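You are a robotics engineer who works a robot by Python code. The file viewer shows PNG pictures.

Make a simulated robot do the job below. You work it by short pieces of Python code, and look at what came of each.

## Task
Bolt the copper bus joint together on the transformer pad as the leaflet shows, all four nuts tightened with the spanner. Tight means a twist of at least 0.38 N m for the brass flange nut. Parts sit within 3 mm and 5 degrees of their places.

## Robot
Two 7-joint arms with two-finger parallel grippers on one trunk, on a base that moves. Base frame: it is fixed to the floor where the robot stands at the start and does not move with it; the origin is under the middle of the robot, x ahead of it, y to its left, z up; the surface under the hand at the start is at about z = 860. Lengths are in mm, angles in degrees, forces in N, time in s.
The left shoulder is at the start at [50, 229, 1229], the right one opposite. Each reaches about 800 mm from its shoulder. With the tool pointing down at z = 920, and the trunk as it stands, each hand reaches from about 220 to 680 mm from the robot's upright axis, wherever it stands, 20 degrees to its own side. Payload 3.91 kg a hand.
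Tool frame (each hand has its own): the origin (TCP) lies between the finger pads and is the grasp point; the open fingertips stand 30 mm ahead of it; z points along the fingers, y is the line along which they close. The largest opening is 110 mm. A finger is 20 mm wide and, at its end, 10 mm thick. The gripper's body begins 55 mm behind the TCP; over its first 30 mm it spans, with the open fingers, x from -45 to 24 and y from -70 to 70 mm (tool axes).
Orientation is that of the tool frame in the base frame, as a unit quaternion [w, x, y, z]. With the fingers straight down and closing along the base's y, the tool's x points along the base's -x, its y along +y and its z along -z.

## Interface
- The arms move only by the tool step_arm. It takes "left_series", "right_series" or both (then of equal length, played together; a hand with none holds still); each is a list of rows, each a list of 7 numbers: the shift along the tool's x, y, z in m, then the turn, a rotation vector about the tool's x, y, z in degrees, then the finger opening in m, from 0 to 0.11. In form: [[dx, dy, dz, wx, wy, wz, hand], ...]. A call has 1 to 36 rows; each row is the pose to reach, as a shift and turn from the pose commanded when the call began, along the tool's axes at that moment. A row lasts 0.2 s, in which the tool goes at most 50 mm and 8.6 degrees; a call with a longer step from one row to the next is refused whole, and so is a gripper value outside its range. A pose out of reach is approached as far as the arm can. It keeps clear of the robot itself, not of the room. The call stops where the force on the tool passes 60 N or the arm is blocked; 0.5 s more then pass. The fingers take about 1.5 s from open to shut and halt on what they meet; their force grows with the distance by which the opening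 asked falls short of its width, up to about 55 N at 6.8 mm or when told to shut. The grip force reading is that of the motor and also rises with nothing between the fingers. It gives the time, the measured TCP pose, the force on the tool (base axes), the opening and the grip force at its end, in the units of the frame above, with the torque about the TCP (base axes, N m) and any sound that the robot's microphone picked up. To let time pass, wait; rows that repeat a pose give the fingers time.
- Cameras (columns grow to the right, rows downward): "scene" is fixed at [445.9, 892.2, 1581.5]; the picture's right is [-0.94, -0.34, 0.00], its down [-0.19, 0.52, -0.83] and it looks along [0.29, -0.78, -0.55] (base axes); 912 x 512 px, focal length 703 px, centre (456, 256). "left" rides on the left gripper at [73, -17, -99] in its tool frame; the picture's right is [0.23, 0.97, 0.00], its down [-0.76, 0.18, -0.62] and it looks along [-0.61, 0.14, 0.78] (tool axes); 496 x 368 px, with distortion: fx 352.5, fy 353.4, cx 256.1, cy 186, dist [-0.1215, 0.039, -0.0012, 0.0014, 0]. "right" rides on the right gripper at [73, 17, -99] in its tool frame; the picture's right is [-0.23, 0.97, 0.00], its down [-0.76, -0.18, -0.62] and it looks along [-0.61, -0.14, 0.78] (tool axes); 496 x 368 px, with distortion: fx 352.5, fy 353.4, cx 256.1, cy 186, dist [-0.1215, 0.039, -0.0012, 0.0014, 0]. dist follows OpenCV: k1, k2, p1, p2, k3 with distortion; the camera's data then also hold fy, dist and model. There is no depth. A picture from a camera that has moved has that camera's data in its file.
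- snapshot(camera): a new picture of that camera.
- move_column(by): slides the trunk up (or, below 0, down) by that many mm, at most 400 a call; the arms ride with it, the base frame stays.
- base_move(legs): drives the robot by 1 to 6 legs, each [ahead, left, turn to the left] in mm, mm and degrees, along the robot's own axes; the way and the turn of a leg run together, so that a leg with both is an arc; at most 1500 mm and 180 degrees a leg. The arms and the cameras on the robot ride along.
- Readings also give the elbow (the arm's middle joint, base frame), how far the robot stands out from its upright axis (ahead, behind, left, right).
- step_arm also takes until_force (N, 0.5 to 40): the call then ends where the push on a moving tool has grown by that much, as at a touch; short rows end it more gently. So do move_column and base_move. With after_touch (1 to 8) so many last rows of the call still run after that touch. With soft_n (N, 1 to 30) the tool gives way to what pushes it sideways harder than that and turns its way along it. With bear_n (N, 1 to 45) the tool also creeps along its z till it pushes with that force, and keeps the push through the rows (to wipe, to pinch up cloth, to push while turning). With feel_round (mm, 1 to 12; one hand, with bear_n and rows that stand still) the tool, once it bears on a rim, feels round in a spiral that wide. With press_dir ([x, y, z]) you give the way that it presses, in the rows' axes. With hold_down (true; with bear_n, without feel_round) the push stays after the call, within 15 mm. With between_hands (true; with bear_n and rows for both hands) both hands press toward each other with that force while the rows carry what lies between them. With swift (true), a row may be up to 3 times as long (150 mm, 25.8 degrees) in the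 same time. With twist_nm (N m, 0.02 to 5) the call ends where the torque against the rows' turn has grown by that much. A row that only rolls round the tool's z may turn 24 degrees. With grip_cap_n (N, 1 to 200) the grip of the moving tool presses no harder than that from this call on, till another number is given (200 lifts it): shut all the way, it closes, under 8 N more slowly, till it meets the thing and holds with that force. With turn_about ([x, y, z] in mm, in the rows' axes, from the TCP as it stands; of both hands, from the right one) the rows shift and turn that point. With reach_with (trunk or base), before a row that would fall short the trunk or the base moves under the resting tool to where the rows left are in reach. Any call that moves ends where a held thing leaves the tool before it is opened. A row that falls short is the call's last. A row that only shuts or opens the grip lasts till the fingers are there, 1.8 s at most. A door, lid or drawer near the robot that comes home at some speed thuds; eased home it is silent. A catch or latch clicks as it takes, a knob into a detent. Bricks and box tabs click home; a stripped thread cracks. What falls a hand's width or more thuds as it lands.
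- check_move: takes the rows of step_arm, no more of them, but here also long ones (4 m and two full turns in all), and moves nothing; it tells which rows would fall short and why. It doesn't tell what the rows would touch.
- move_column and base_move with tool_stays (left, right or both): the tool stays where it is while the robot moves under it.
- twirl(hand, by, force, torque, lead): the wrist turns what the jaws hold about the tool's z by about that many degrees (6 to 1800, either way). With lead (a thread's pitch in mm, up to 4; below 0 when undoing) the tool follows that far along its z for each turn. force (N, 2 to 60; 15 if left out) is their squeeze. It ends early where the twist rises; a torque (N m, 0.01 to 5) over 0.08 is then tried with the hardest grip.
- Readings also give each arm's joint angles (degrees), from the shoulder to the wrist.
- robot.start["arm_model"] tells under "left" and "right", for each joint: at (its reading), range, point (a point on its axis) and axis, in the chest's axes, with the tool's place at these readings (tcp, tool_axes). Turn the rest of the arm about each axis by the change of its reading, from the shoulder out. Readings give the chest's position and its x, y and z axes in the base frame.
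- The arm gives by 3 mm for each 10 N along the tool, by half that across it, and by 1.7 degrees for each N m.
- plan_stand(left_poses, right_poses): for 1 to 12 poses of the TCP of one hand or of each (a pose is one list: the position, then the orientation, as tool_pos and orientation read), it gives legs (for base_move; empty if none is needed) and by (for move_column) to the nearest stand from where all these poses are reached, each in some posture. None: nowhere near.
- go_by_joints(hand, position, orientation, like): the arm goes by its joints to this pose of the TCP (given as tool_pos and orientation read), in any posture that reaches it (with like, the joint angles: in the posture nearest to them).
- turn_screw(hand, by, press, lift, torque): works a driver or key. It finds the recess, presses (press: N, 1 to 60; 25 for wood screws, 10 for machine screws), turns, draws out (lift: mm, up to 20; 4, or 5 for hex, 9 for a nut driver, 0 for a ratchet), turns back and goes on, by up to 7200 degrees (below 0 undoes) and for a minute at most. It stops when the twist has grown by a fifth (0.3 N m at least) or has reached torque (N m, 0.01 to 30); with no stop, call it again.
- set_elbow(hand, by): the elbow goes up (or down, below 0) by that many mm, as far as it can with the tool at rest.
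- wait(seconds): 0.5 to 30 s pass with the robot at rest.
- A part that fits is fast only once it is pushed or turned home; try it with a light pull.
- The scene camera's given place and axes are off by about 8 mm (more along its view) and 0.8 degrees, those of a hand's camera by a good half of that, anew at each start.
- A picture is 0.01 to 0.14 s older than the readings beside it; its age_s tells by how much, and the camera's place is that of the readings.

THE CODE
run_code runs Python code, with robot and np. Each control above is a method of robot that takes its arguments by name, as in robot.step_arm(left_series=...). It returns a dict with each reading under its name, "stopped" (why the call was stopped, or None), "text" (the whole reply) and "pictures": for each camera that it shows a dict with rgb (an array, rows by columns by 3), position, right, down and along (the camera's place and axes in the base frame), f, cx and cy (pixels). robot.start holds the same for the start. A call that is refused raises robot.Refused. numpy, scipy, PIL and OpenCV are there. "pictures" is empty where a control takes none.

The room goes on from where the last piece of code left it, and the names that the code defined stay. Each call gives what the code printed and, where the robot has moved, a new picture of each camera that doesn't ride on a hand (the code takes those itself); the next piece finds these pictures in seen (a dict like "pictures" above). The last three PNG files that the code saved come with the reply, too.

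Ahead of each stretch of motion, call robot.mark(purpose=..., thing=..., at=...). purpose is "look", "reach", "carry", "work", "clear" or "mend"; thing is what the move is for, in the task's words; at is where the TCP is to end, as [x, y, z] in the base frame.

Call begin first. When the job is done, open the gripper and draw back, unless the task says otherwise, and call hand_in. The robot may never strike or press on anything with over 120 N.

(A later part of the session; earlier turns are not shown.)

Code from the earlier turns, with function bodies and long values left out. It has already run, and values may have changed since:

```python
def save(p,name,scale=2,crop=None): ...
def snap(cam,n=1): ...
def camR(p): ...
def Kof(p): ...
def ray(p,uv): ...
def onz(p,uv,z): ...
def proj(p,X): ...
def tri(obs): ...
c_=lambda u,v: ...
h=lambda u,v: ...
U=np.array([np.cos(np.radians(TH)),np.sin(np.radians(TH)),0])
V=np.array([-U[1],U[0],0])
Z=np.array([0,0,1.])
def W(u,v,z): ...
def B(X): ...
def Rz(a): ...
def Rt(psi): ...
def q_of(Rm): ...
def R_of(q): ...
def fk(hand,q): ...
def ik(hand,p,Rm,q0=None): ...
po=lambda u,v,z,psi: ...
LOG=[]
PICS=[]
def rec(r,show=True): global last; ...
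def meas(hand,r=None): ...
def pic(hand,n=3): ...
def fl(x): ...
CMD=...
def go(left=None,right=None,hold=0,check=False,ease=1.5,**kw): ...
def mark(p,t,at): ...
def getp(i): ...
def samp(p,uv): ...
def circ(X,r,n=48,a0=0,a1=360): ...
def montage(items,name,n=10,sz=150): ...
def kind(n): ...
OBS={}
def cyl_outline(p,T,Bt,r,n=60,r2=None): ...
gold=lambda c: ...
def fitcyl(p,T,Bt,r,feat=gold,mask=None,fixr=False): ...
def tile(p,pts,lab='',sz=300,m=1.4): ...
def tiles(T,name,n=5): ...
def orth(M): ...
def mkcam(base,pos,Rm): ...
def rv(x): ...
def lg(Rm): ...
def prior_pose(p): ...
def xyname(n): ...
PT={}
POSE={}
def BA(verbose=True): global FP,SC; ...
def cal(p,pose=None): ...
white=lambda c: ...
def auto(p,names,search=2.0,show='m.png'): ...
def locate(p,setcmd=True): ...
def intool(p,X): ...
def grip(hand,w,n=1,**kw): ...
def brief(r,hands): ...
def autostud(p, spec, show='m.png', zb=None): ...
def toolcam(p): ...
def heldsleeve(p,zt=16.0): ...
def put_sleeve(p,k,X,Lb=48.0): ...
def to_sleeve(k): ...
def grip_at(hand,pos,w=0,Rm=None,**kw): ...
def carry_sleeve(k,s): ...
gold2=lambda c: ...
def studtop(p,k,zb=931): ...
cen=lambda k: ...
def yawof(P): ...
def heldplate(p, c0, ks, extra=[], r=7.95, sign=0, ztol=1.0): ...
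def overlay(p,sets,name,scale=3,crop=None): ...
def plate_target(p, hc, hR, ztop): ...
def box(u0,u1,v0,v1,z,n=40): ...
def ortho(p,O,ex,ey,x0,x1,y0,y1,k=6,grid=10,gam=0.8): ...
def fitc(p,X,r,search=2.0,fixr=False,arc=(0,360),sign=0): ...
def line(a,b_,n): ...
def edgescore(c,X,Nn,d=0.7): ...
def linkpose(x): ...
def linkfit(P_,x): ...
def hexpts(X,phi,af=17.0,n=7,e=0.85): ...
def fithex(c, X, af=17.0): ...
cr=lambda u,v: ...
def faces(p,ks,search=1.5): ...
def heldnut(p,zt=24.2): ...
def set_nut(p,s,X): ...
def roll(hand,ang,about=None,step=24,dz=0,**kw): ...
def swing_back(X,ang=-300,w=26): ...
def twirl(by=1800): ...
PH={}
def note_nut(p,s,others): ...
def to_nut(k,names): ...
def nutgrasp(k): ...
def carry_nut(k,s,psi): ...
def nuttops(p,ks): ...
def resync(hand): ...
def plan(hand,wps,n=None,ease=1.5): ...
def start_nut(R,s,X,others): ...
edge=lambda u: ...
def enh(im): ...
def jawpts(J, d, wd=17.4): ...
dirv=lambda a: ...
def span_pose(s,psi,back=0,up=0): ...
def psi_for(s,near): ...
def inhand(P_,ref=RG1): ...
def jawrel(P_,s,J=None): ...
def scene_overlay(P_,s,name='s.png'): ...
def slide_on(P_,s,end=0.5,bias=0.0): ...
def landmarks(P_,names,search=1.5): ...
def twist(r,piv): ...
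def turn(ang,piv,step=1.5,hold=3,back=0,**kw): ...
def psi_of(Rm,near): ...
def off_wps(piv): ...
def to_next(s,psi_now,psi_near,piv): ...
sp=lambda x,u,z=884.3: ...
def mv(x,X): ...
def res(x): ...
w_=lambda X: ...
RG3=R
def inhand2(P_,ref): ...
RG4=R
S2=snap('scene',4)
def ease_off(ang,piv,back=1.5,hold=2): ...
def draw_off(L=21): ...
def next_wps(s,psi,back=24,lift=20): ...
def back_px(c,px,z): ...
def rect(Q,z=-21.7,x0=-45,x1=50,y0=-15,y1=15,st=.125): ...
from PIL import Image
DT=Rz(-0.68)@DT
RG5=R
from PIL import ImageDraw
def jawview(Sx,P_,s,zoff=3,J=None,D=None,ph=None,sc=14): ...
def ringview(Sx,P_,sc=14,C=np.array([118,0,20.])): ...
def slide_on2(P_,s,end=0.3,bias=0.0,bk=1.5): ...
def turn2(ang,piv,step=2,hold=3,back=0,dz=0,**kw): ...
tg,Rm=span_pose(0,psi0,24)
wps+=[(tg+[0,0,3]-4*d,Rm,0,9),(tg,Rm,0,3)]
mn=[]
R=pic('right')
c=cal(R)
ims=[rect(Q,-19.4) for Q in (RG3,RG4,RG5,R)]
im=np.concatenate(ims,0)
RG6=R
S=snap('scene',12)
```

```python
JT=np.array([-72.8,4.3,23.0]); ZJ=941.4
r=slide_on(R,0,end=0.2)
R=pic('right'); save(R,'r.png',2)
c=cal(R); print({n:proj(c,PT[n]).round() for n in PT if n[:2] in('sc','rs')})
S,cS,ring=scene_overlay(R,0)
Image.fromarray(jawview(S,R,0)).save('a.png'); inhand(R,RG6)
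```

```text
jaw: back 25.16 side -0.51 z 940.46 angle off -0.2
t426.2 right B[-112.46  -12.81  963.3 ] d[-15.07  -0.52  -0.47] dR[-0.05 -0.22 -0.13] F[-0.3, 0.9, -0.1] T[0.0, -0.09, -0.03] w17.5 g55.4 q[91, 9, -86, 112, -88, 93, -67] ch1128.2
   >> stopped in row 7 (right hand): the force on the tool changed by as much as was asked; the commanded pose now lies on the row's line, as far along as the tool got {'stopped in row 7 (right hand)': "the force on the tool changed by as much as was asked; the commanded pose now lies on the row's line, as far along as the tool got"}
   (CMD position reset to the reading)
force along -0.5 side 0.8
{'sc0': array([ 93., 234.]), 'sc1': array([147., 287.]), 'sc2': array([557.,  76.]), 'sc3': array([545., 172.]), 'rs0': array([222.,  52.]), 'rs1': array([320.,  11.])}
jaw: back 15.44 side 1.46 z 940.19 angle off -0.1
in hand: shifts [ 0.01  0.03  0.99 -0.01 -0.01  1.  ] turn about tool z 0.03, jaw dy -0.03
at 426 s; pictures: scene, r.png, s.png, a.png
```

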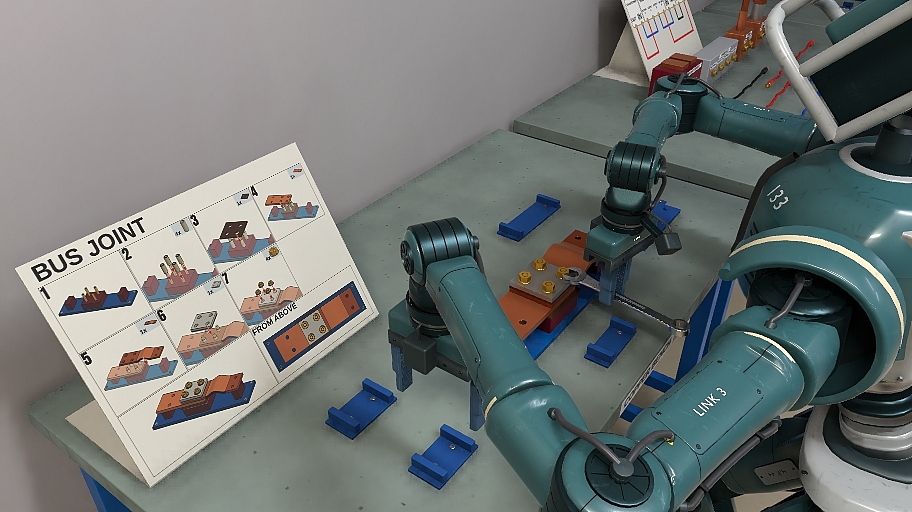

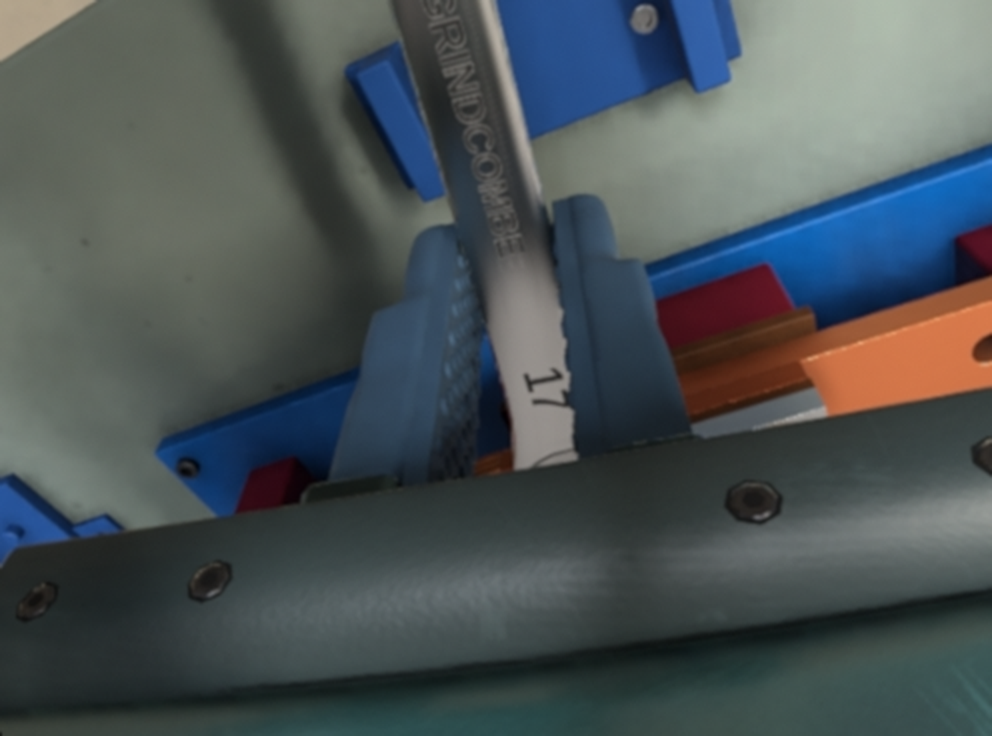

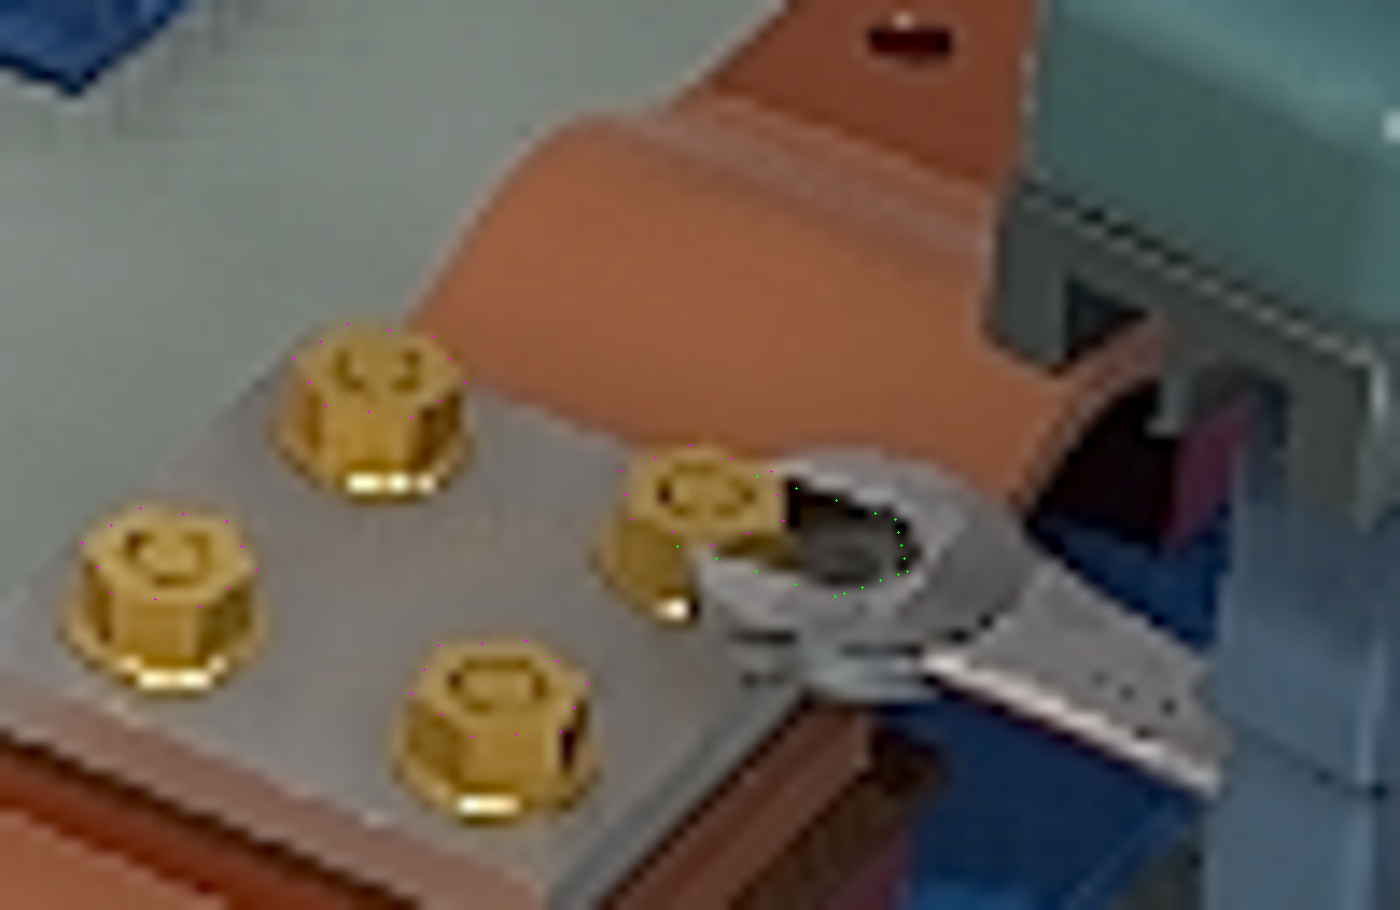

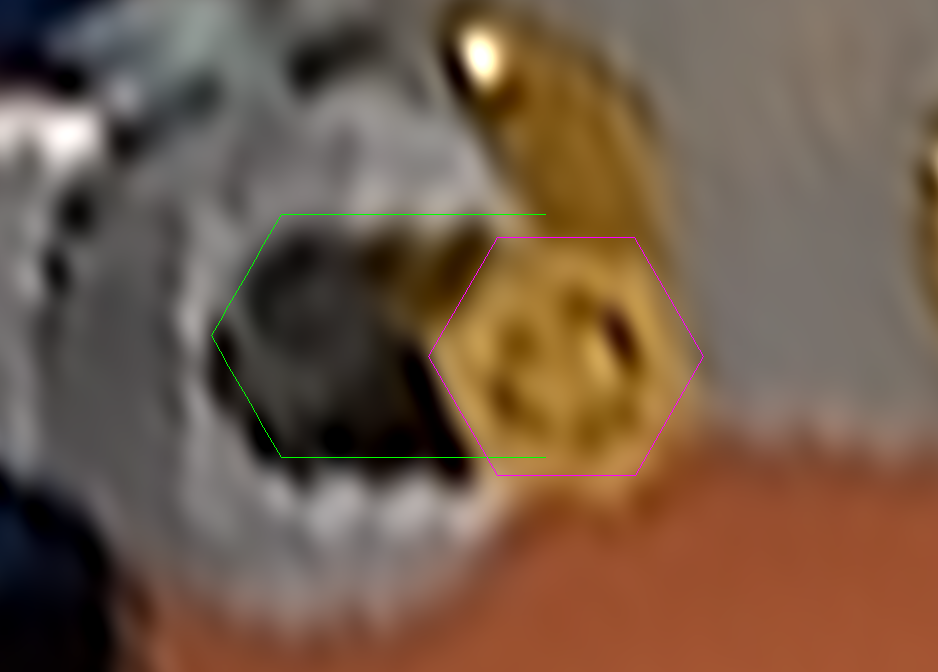

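```python
landmarks(R,['sc0','rs1'],2.5); locate(R,True); jawrel(R,0)
S=snap('scene',12)
Image.fromarray(jawview(S,R,0)).save('a.png')
c=cal(R); overlay(R,[np.array([OBS[R['id'],n] for n in ('sc0','rs1')])],'r.png',3)
```

```text
located [-112.31  -13.11  963.17] vs cmd [ 0.15 -0.3  -0.13] [-0.06 -0.29 -0.15] res [-0.4  0.5 -0.2  0.2  0.1 -1.5  0.5 -0.5 -0.  -0. ]
jaw: back 15.23 side 0.58 z 940.53 angle off -0.2
at 426 s; pictures: a.png, r.png
```

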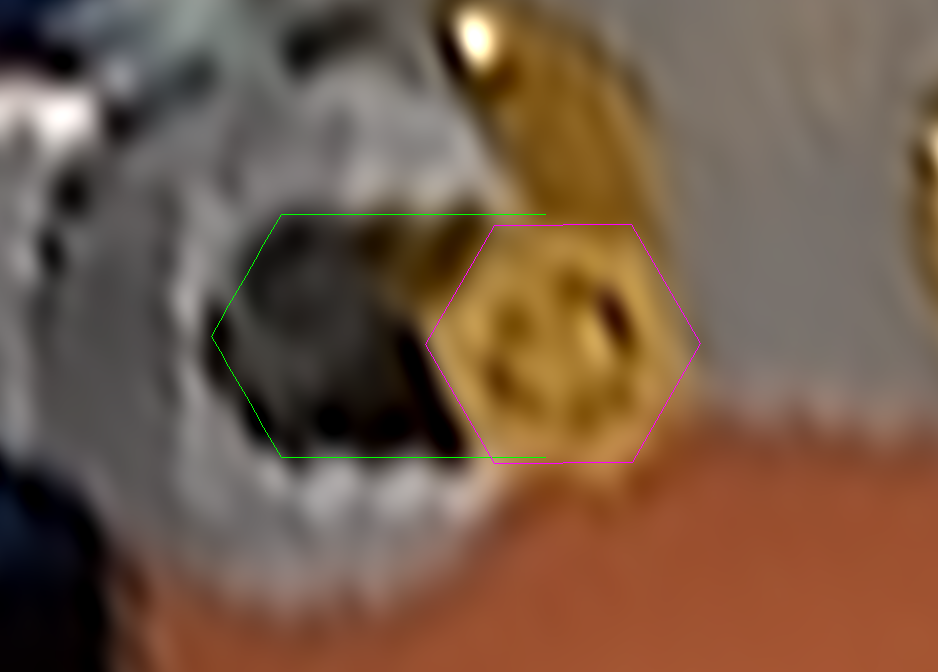

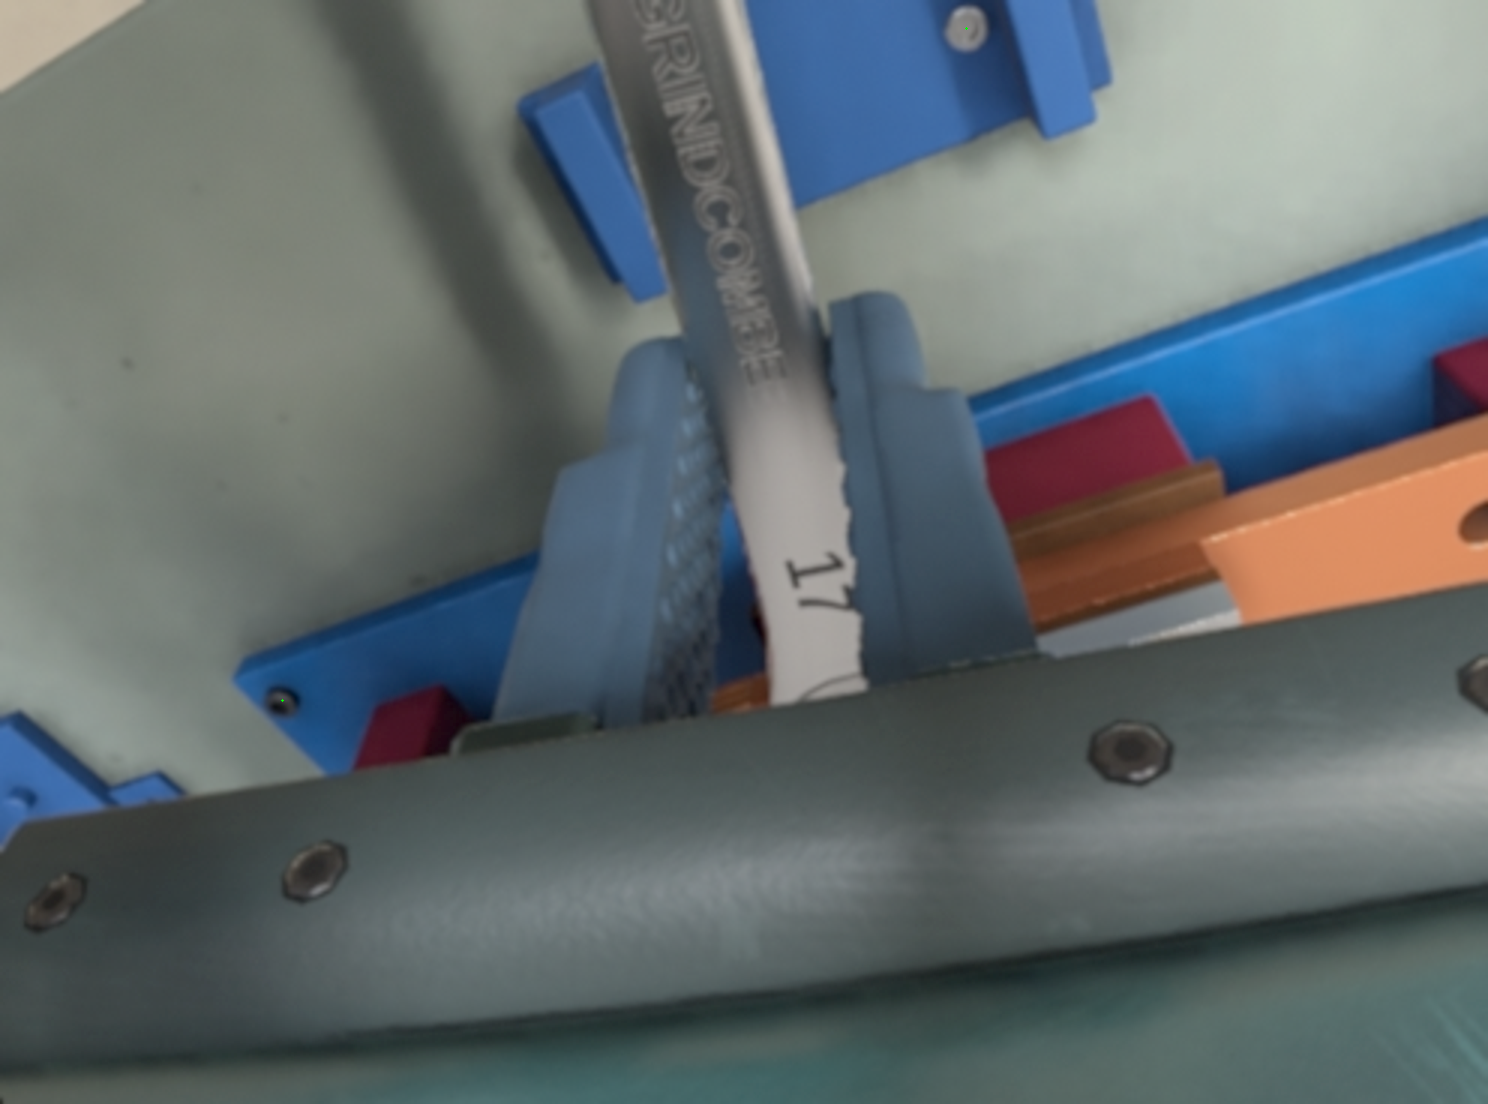

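```python
ZJ=941.2
r=slide_on(R,0,end=0.2,bias=0.15)
R=pic('right'); save(R,'r.png',2)
c=cal(R); print({n:proj(c,PT[n]).round() for n in PT if n[:2] in('sc','rs')})
landmarks(R,['sc0'],2.5); locate(R,False)
S,cS,ring=scene_overlay(R,0)
Image.fromarray(jawview(S,R,0)).save('a.png'); inhand(R,RG6)
print(intool(R,PT['ntp0']),(PT['ntp0']-CMD['right'][0])@CMD['right'][1])
```

```text
jaw: back 15.23 side 0.58 z 940.53 angle off -0.2
t427.4 right B[-111.9   -13.69  963.6 ] d[-14.58  -1.56  -0.24] dR[ 0.11 -0.03  0.24] F[-2.2, 2.4, -0.1] T[0.04, -0.05, 0.06] w17.5 g54.4 q[91, 9, -86, 112, -88, 93, -67] ch1128.2
   >> stopped in row 3 (right hand): the force on the tool changed by as much as was asked; the commanded pose now lies on the row's line, as far along as the tool got {'stopped in row 3 (right hand)': "the force on the tool changed by as much as was asked; the commanded pose now lies on the row's line, as far along as the tool got"}
   (CMD position reset to the reading)
force along -2.6 side 2.0
{'sc0': array([ 92., 233.]), 'sc1': array([146., 287.]), 'sc2': array([557.,  77.]), 'sc3': array([545., 173.]), 'rs0': array([224.,  51.]), 'rs1': array([322.,  10.])}
located [-112.1   -13.67  963.77] vs cmd [-0.2   0.02  0.17] [0.09 0.   0.26] res [-0.8  0.3 -0.5 -0.6  0.5 -0.3  0.1 -0.2]
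jaw: back 15.07 side 0.66 z 940.72 angle off 0.3
in hand: shifts [ 0.01  0.04  0.99 -0.01 -0.01  1.  ] turn about tool z 0.04, jaw dy -0.04
[-87.51   7.67  20.15] [-87.26   8.07  20.04]
at 427 s; pictures: scene, r.png, s.png, a.png
```

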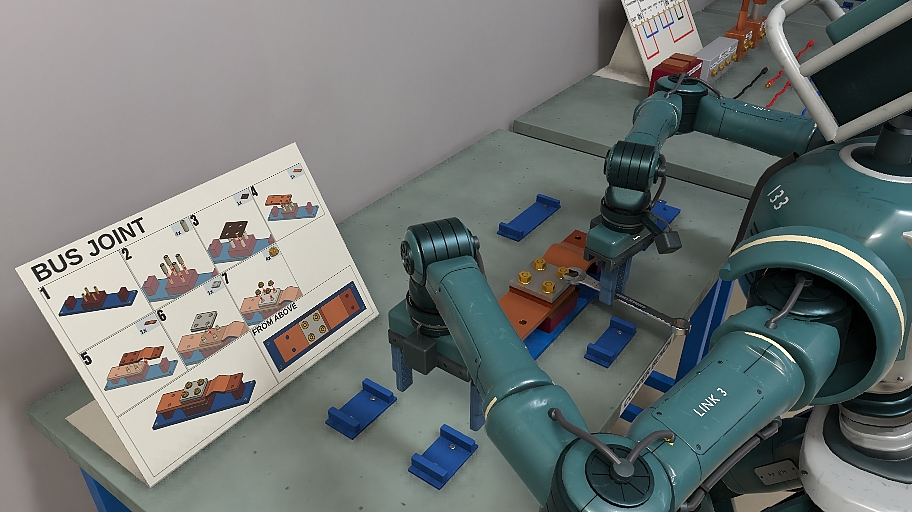

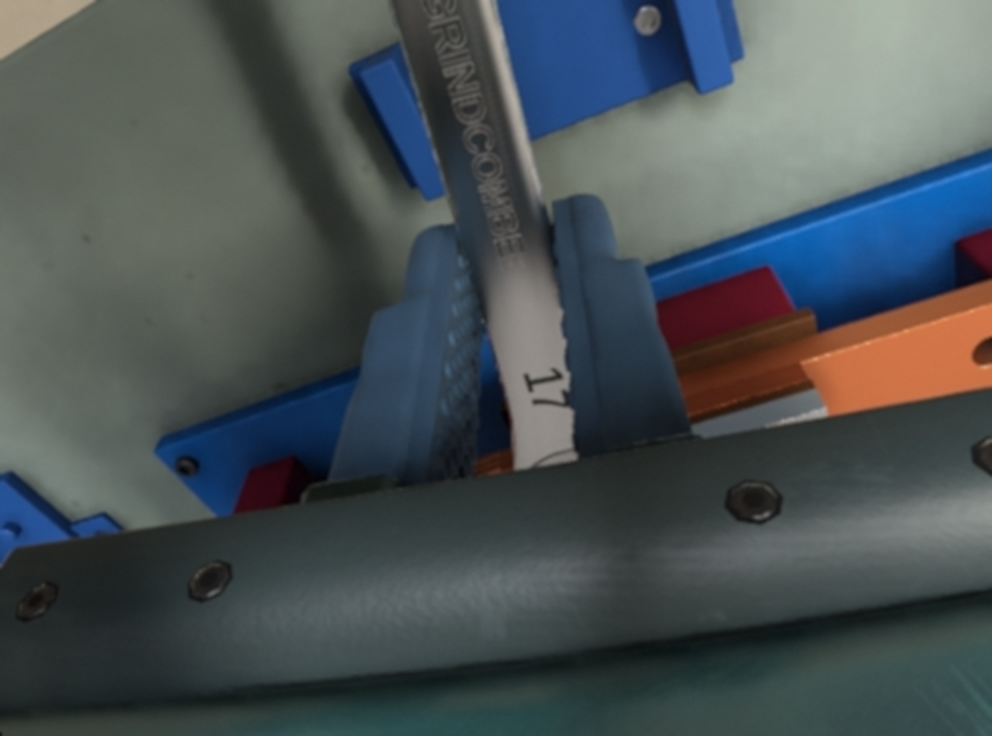

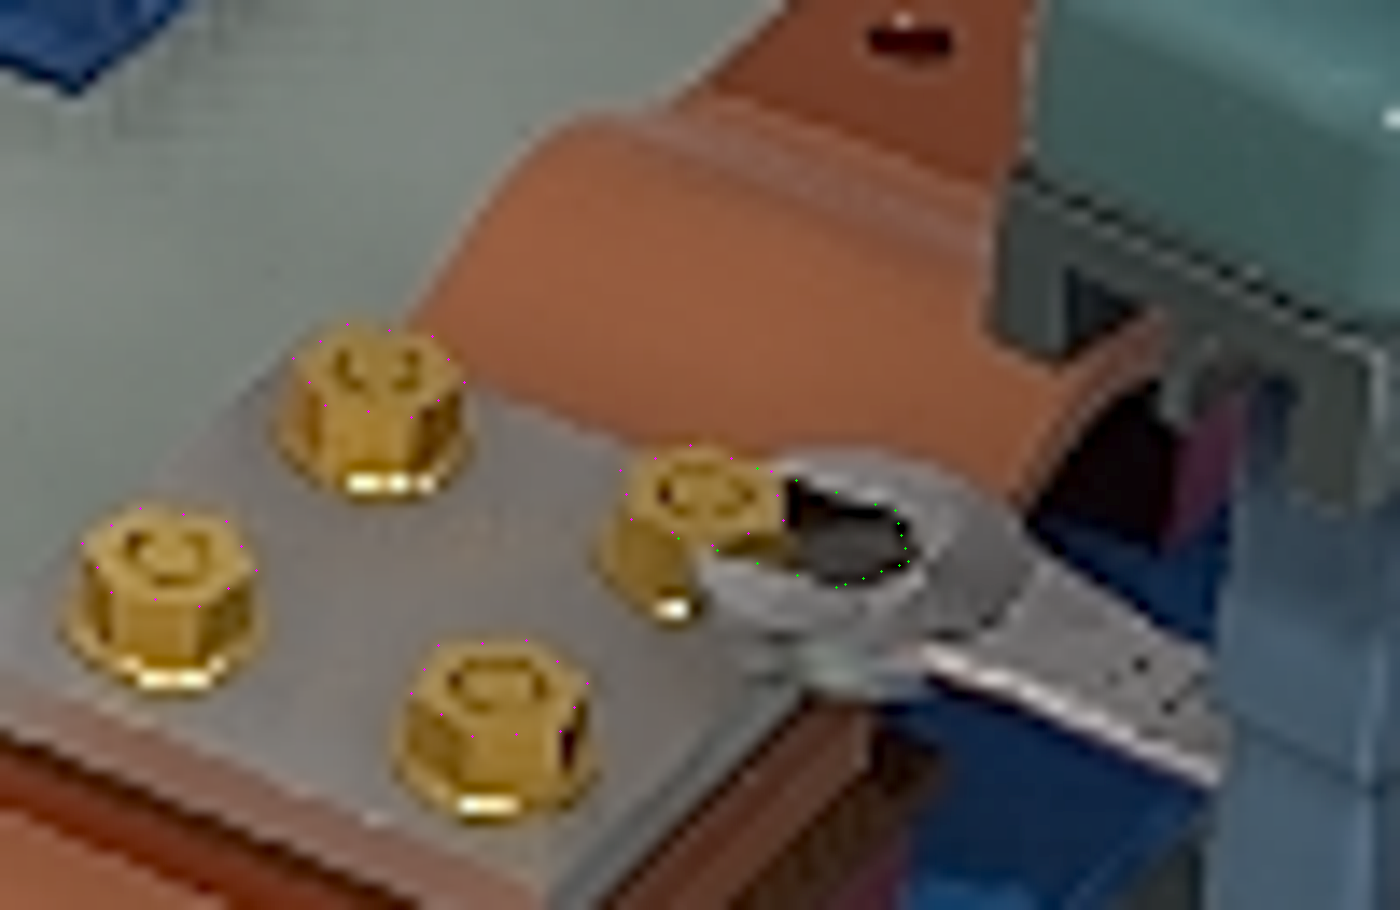

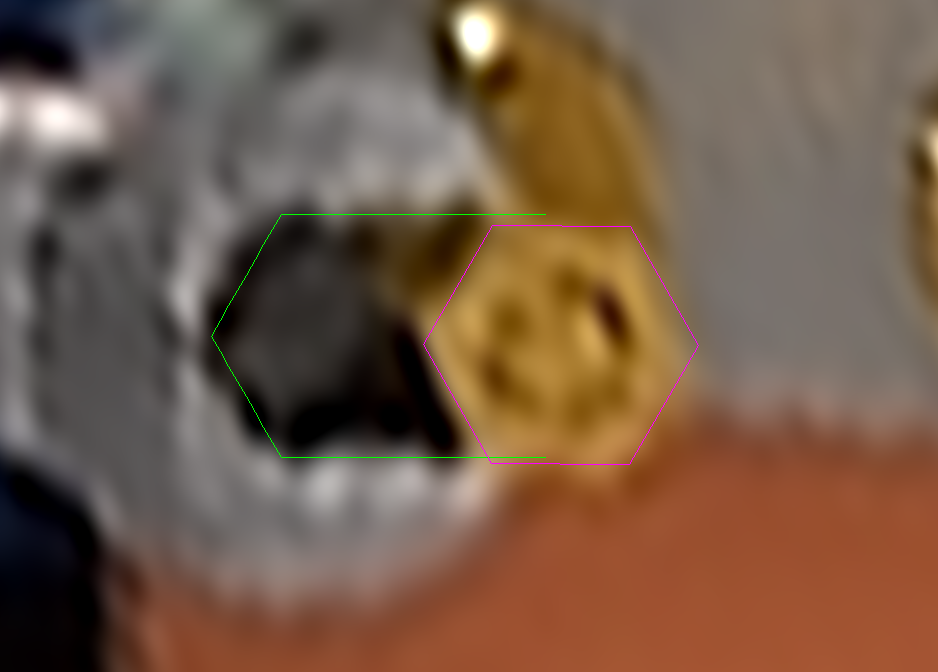

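```python
Fs=[];Ts=[]
for i in range(3):
    r=robot.wait(seconds=0.7); Fs.append(r.get('right_mean force',r['right_force'])); Ts.append(r['right_ft_torque'])
tp,tR=POSE[R['id']]; d=(tR@DT)*[1,1,0]; n=np.cross(Z,d); Mx=np.array([d,n,Z])
print(np.array(Fs)@Mx.T); print(np.array(Ts)@Mx.T*1000)
for r_ in LOG[-3:]: print(Mx@r_['right_force'],Mx@r_['right_ft_torque']*1000)
```

```text
[[-1.53  2.14 -2.08]
 [-1.7   1.94 -2.61]
 [-1.8   2.05 -2.19]]
[[-35.33  85.16 150.  ]
 [121.07  61.98 140.  ]
 [ 42.29  48.08 150.  ]]
[ 0.31 -0.05 -0.9 ] [ 12.16 -68.94 -40.  ]
[-0.45  0.83 -0.1 ] [ 15.64 -88.63 -30.  ]
[-2.58  1.98 -0.1 ] [ 48.08 -42.29  60.  ]
at 429 s; pictures: scene
```

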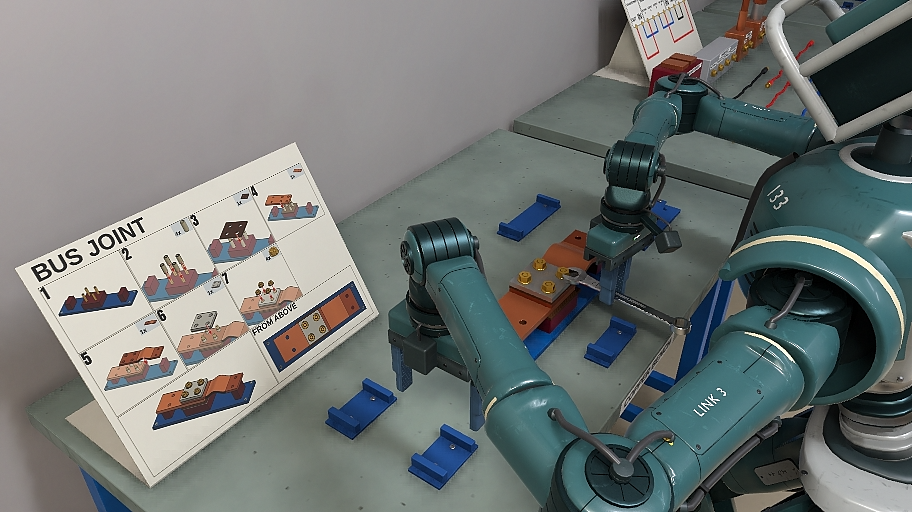

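```python
CMD['right'][0]=POSE[R['id']][0].copy()
p=CMD['right'][0]; tg=p+14.4*d+1.3*n
mark('mend','spanner onto the flange nut',tg)
r=go(right=[(p+0.9*d+1.4*n,None,0,0.8),(p+4*d+1.4*n,None,0,1.6),(tg,None,0,3)],ease=1,until_force=6)
F=np.array(r['right_force']); print('force along %.1f side %.1f'%(F@d,F@n))
R=pic('right'); save(R,'r.png',2)
landmarks(R,['sc0'],2.5); locate(R,False)
S,cS,ring=scene_overlay(R,0)
Image.fromarray(jawview(S,R,0)).save('a.png'); inhand(R,RG6)
print(intool(R,PT['ntp0']),(PT['ntp0']-CMD['right'][0])@CMD['right'][1])
```

```text
t431.1 right B[-111.63  -13.19  963.8 ] d[-13.72  -2.27   0.03] dR[ 0.16  0.2  -0.01] F[-0.6, -0.6, -0.2] T[-0.04, -0.05, -0.01] w17.5 g54.7 q[91, 9, -86, 112, -87, 93, -67] ch1128.2
   >> stopped in row 6 (right hand): the force on the tool changed by as much as was asked; the commanded pose now lies on the row's line, as far along as the tool got {'stopped in row 6 (right hand)': "the force on the tool changed by as much as was asked; the commanded pose now lies on the row's line, as far along as the tool got"}
   (CMD position reset to the reading)
force along -0.5 side -0.7
located [-111.8   -13.84  963.5 ] vs cmd [-0.18 -0.64 -0.3 ] [ 0.08  0.25 -0.01] res [-0.5  0.7 -0.  -0.6  0.7 -0.4 -0.  -0. ]
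jaw: back 14.94 side 0.05 z 940.17 angle off -0.0
in hand: shifts [ 0.02  0.03  0.99 -0.02 -0.02  1.  ] turn about tool z 0.04, jaw dy -0.05
[-87.22   8.22  19.54] [-87.07   7.53  20.24]
at 431 s; pictures: scene, r.png, s.png, a.png
```

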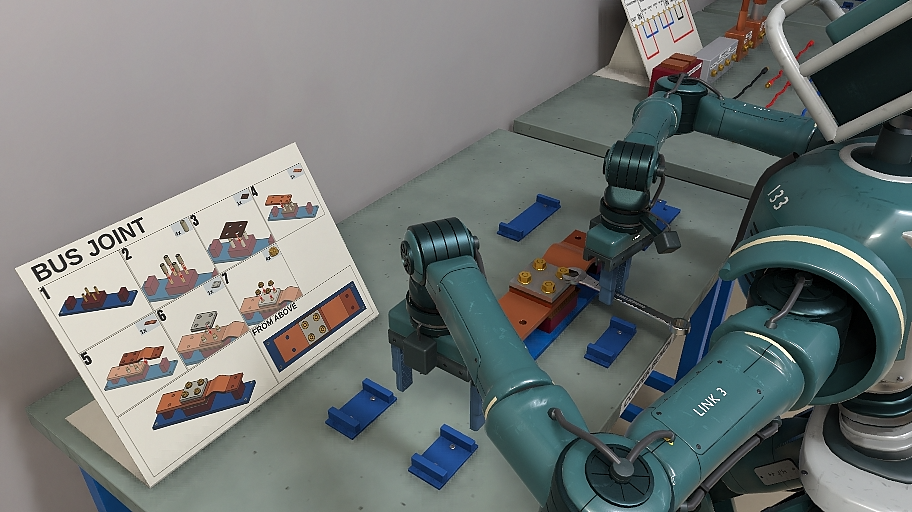

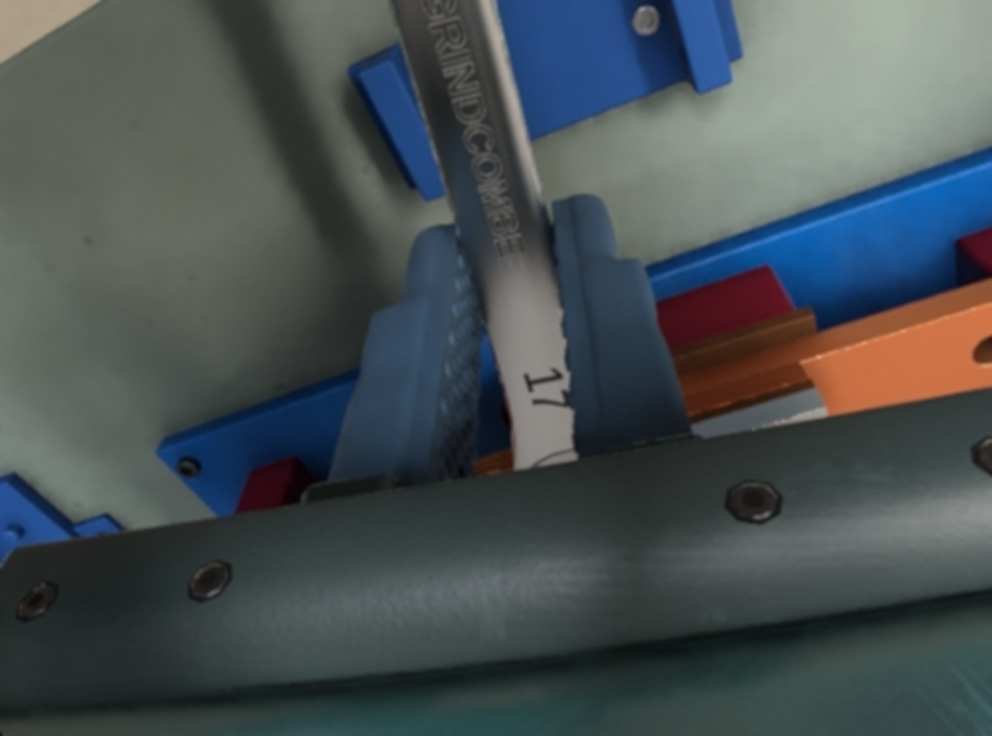

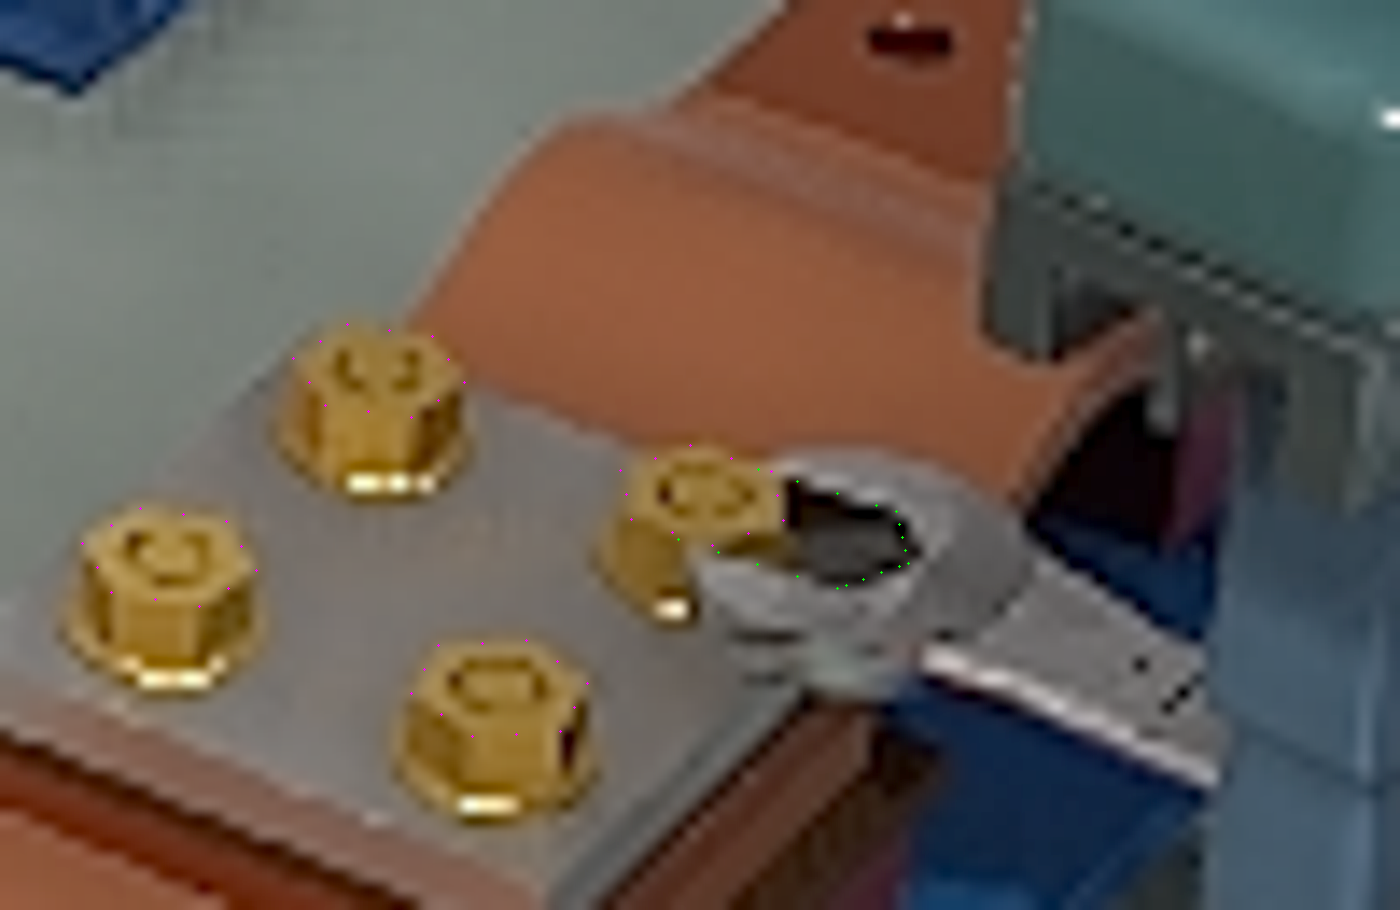

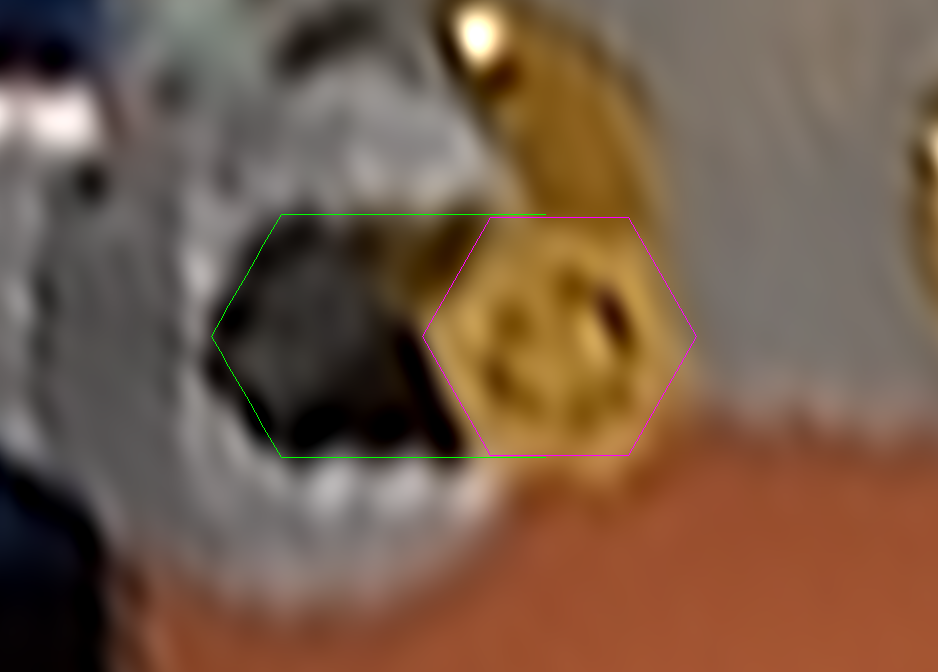

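```python
cands=[]
for P_ in PICS[55:]:
    c=cal(P_); q=proj(c,PT['ntp0']); dist=np.linalg.norm(np.array(c['position'])-PT['ntp0'])
    if 10<q[0]<486 and 10<q[1]<260: cands.append(P_['id']); print(P_['id'],P_['hand'],q.round(),round(dist))
def nutview(P_,s,ph,sc=10,z=943.3):
    c=cal(P_); a=np.arange(-16,16,1/sc); A,Bq=np.meshgrid(a,-a); N=PT[f'ntp{s}'].copy(); N[2]=z
    im=Image.fromarray(np.clip(samp(P_,proj(c,N+A[...,None]*U+Bq[...,None]*V)),0,255).astype(np.uint8)); dr=ImageDraw.Draw(im)
    for k in range(6):
        x=9.815*np.cos(np.radians(ph+30+60*k)); y=9.815*np.sin(np.radians(ph+30+60*k)); dr.ellipse([(16+x)*sc-1,(16-y)*sc-1,(16+x)*sc+1,(16-y)*sc+1],fill=(255,0,255))
    dr.text((2,2),str(P_.get('id')),fill=(255,255,255))
    return np.array(im)
L_=[nutview(PICS[i],0,PH[0]) for i in cands[-11:]]+[nutview(S2,0,PH[0])]
while len(L_)%4: L_.append(L_[0]*0)
Image.fromarray(np.concatenate([np.concatenate(L_[i:i+4],1) for i in range(0,len(L_),4)],0)).save('a.png')
```

```text
58 right [260. 239.] 184
61 right [259. 118.] 161
62 right [256. 119.] 154
63 right [258. 125.] 151
64 right [256. 129.] 150
65 right [257. 131.] 146
75 right [218. 120.] 195
at 431 s; pictures: a.png
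```

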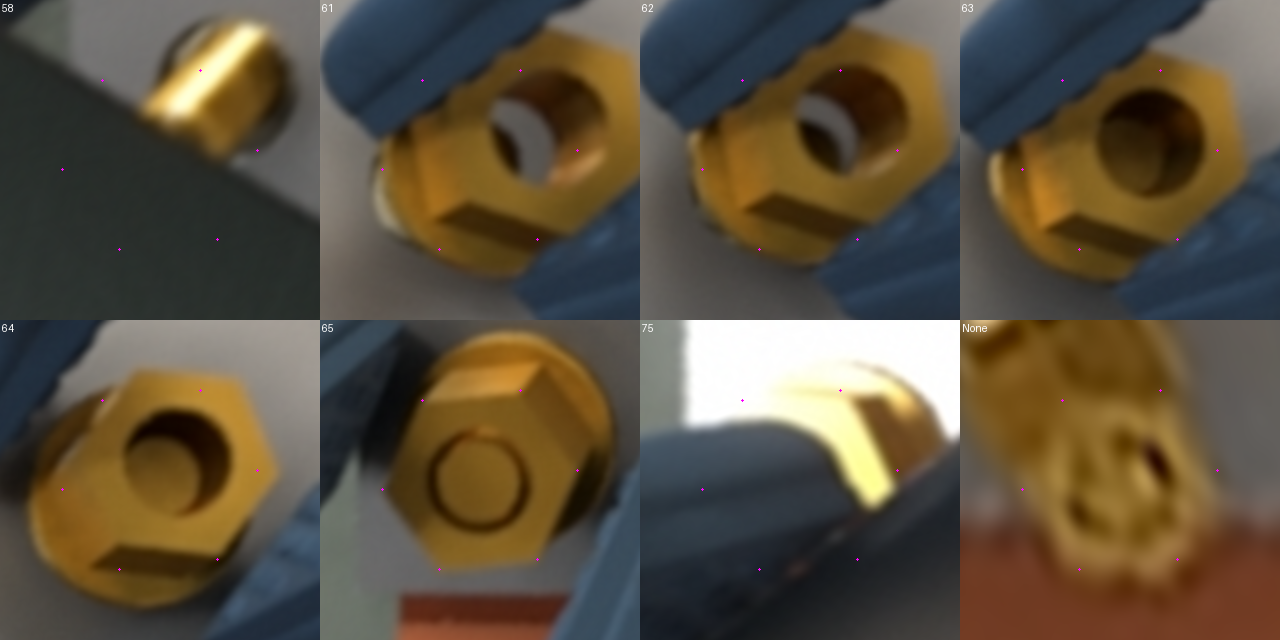

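```python
P_=PICS[75]; print(B(P_['tp']),psi_of(P_['tR'],-90),75 in POSE)
c=cal(P_); overlay(P_,[np.concatenate([proj(c,np.array([PT[f'ntp{k}']+9.815*dirv(a+30+60*j) for j in range(6)])) for k,a in {0:35.5,1:26.8,2:11.8,3:28.5}.items()])],'r.png',3)
def enh(a): 
    g=a.astype(float); return np.clip((g-40)*1.8,0,255).astype(np.uint8)
row1=[enh(nutview(S2,k,a)) for k,a in {0:35.5,1:26.8,2:11.8,3:28.5}.items()]
S=snap('scene',16)
row2=[enh(nutview(S,k,PH[k])) for k in range(4)]
Image.fromarray(np.concatenate([np.concatenate(row1,1),np.concatenate(row2,1)],0)).save('a.png')
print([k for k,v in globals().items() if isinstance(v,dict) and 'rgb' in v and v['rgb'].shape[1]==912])
```

```text
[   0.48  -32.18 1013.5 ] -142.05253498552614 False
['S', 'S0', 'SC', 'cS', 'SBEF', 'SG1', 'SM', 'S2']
at 431 s; pictures: r.png, a.png
```

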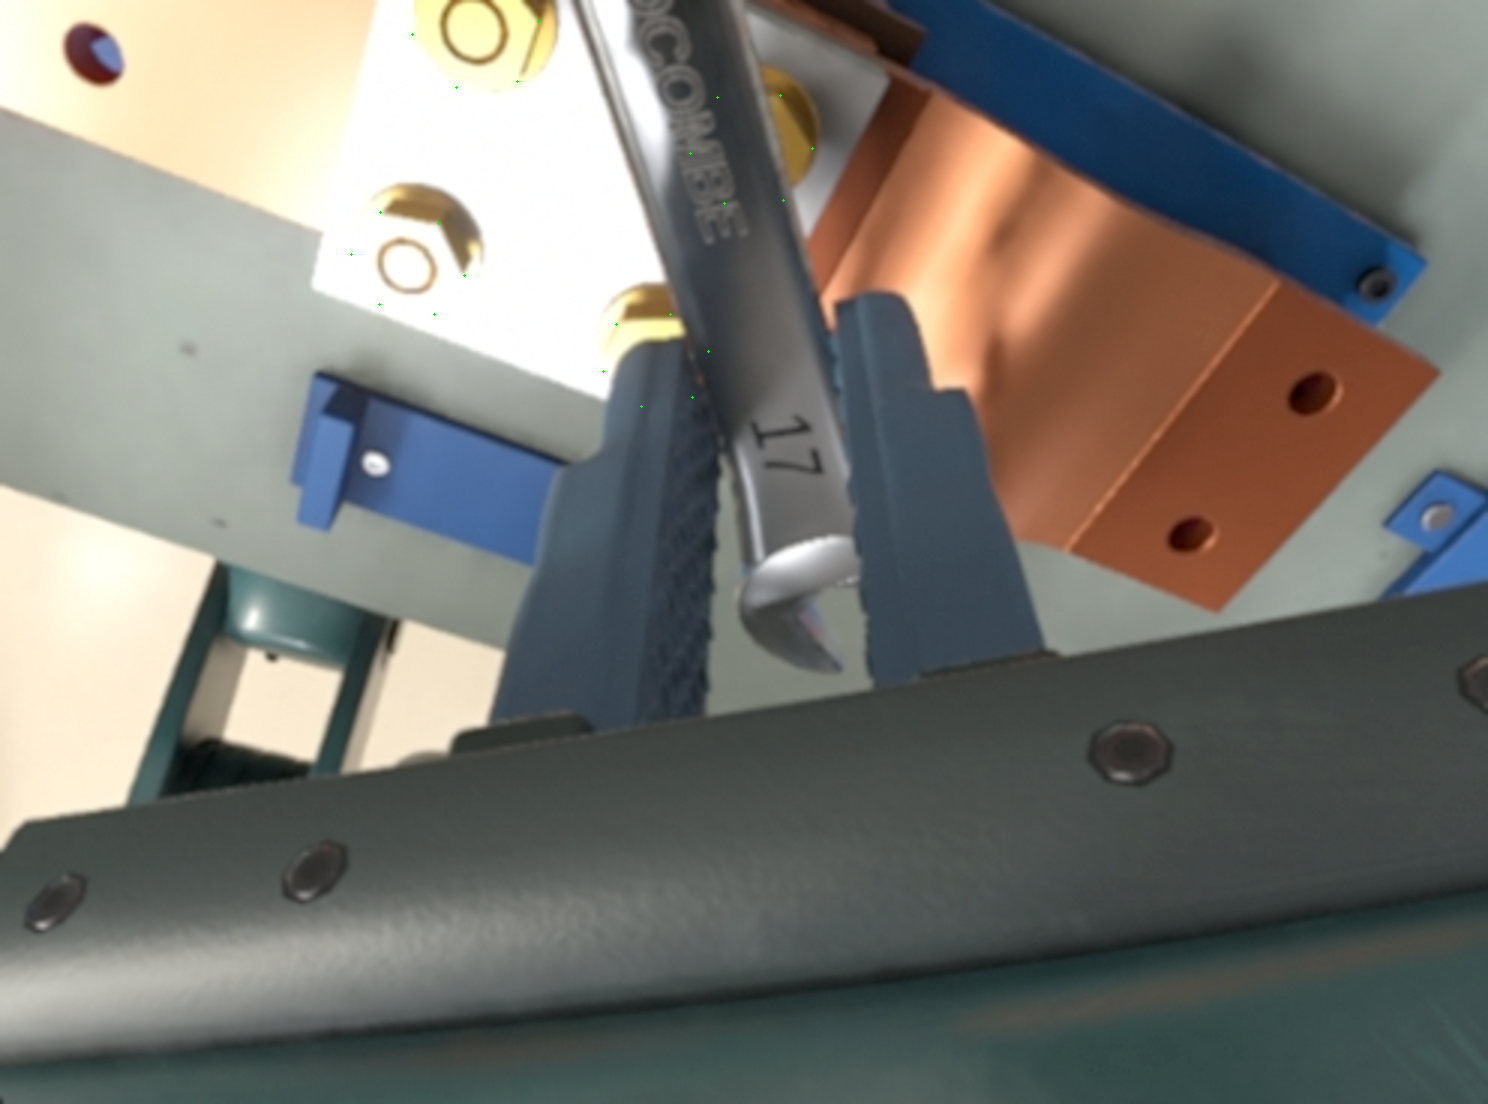

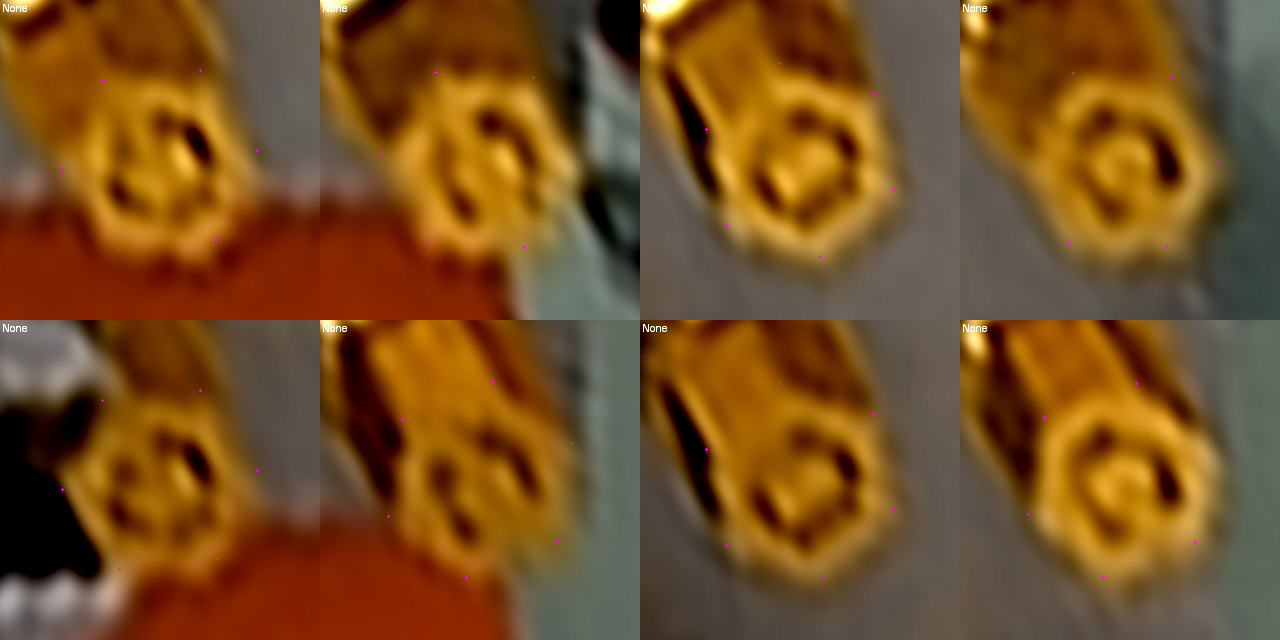

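```python
PH[0]=24.0
p,R0_,_=CMD['right']; PN=np.array([-87.3,7.7,22.5]); N=p+R0_@PN; nT=np.array([DT[1],-DT[0],0])
def at(ang,back,side):
    Rk=R0_@Rz(ang); return N-Rk@(PN+back*DT*[1,1,0]-side*nT),Rk
w1=at(1.5,1.0,0); w2=at(6.5,1.0,-.3); w3=at(11.5,0.6,-.6); w4=at(11.5,-3,-.6); w5=at(11.5,-14.6,-.6)
for w in (w1,w2,w3,w4,w5): print(B(w[0]),B(w[0]+w[1]@JT))
mark('mend','spanner onto the flange nut',w5[0])
r=go(right=[(*w1,0,1.5),(*w2,0,3),(*w3,0,3),(*w4,0,1.8),(*w5,0,3)],ease=1,until_force=7)
d=CMD['right'][1]@DT; n=np.cross(Z,d)
F=np.array(r['right_force']); print('force along %.1f side %.1f'%(F@d,F@n))
R=pic('right'); save(R,'r.png',2)
c=cal(R); print({n_:proj(c,PT[n_]).round() for n_ in PT if n_[:2] in('sc','rs')})
S,cS,ring=scene_overlay(R,0)
Image.fromarray(jawview(S,R,0)).save('a.png'); inhand(R,RG6)
print(intool(R,PT['ntp0']),(PT['ntp0']-CMD['right'][0])@CMD['right'][1])
```

```text
[-112.4   -10.98  963.8 ] [-40.18 -21.08 940.8 ]
[-111.24   -3.64  963.8 ] [-40.17 -19.99 940.8 ]
[-109.07    3.54  963.8 ] [-39.7  -18.95 940.8 ]
[-105.49    3.16  963.8 ] [-36.12 -19.32 940.8 ]
[-93.95   1.96 963.8 ] [-24.58 -20.53 940.8 ]
t434.4 right B[-93.34   3.   964.  ] d[0.61 1.04 0.2 ] dR[ 0.    0.   -0.06] F[-1.3, -2.2, -1.7] T[-0.04, 0.04, -0.15] w17.5 g54.8 q[91, 6, -87, 106, -88, 93, -59] ch1128.1
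force along -0.4 side -2.5
{'sc0': array([106., 248.]), 'sc1': array([169., 293.]), 'sc2': array([551.,  -5.]), 'sc3': array([565., 109.]), 'rs0': array([179.,  48.]), 'rs1': array([264., -17.])}
jaw: back -0.31 side 0.56 z 940.71 angle off -0.1
in hand: shifts [ 0.02  0.07  0.98 -0.02 -0.03  1.  ] turn about tool z 0.09, jaw dy -0.10
[-72.66   3.68  20.15] [-72.87   4.2   20.24]
at 434 s; pictures: scene, r.png, s.png, a.png
```

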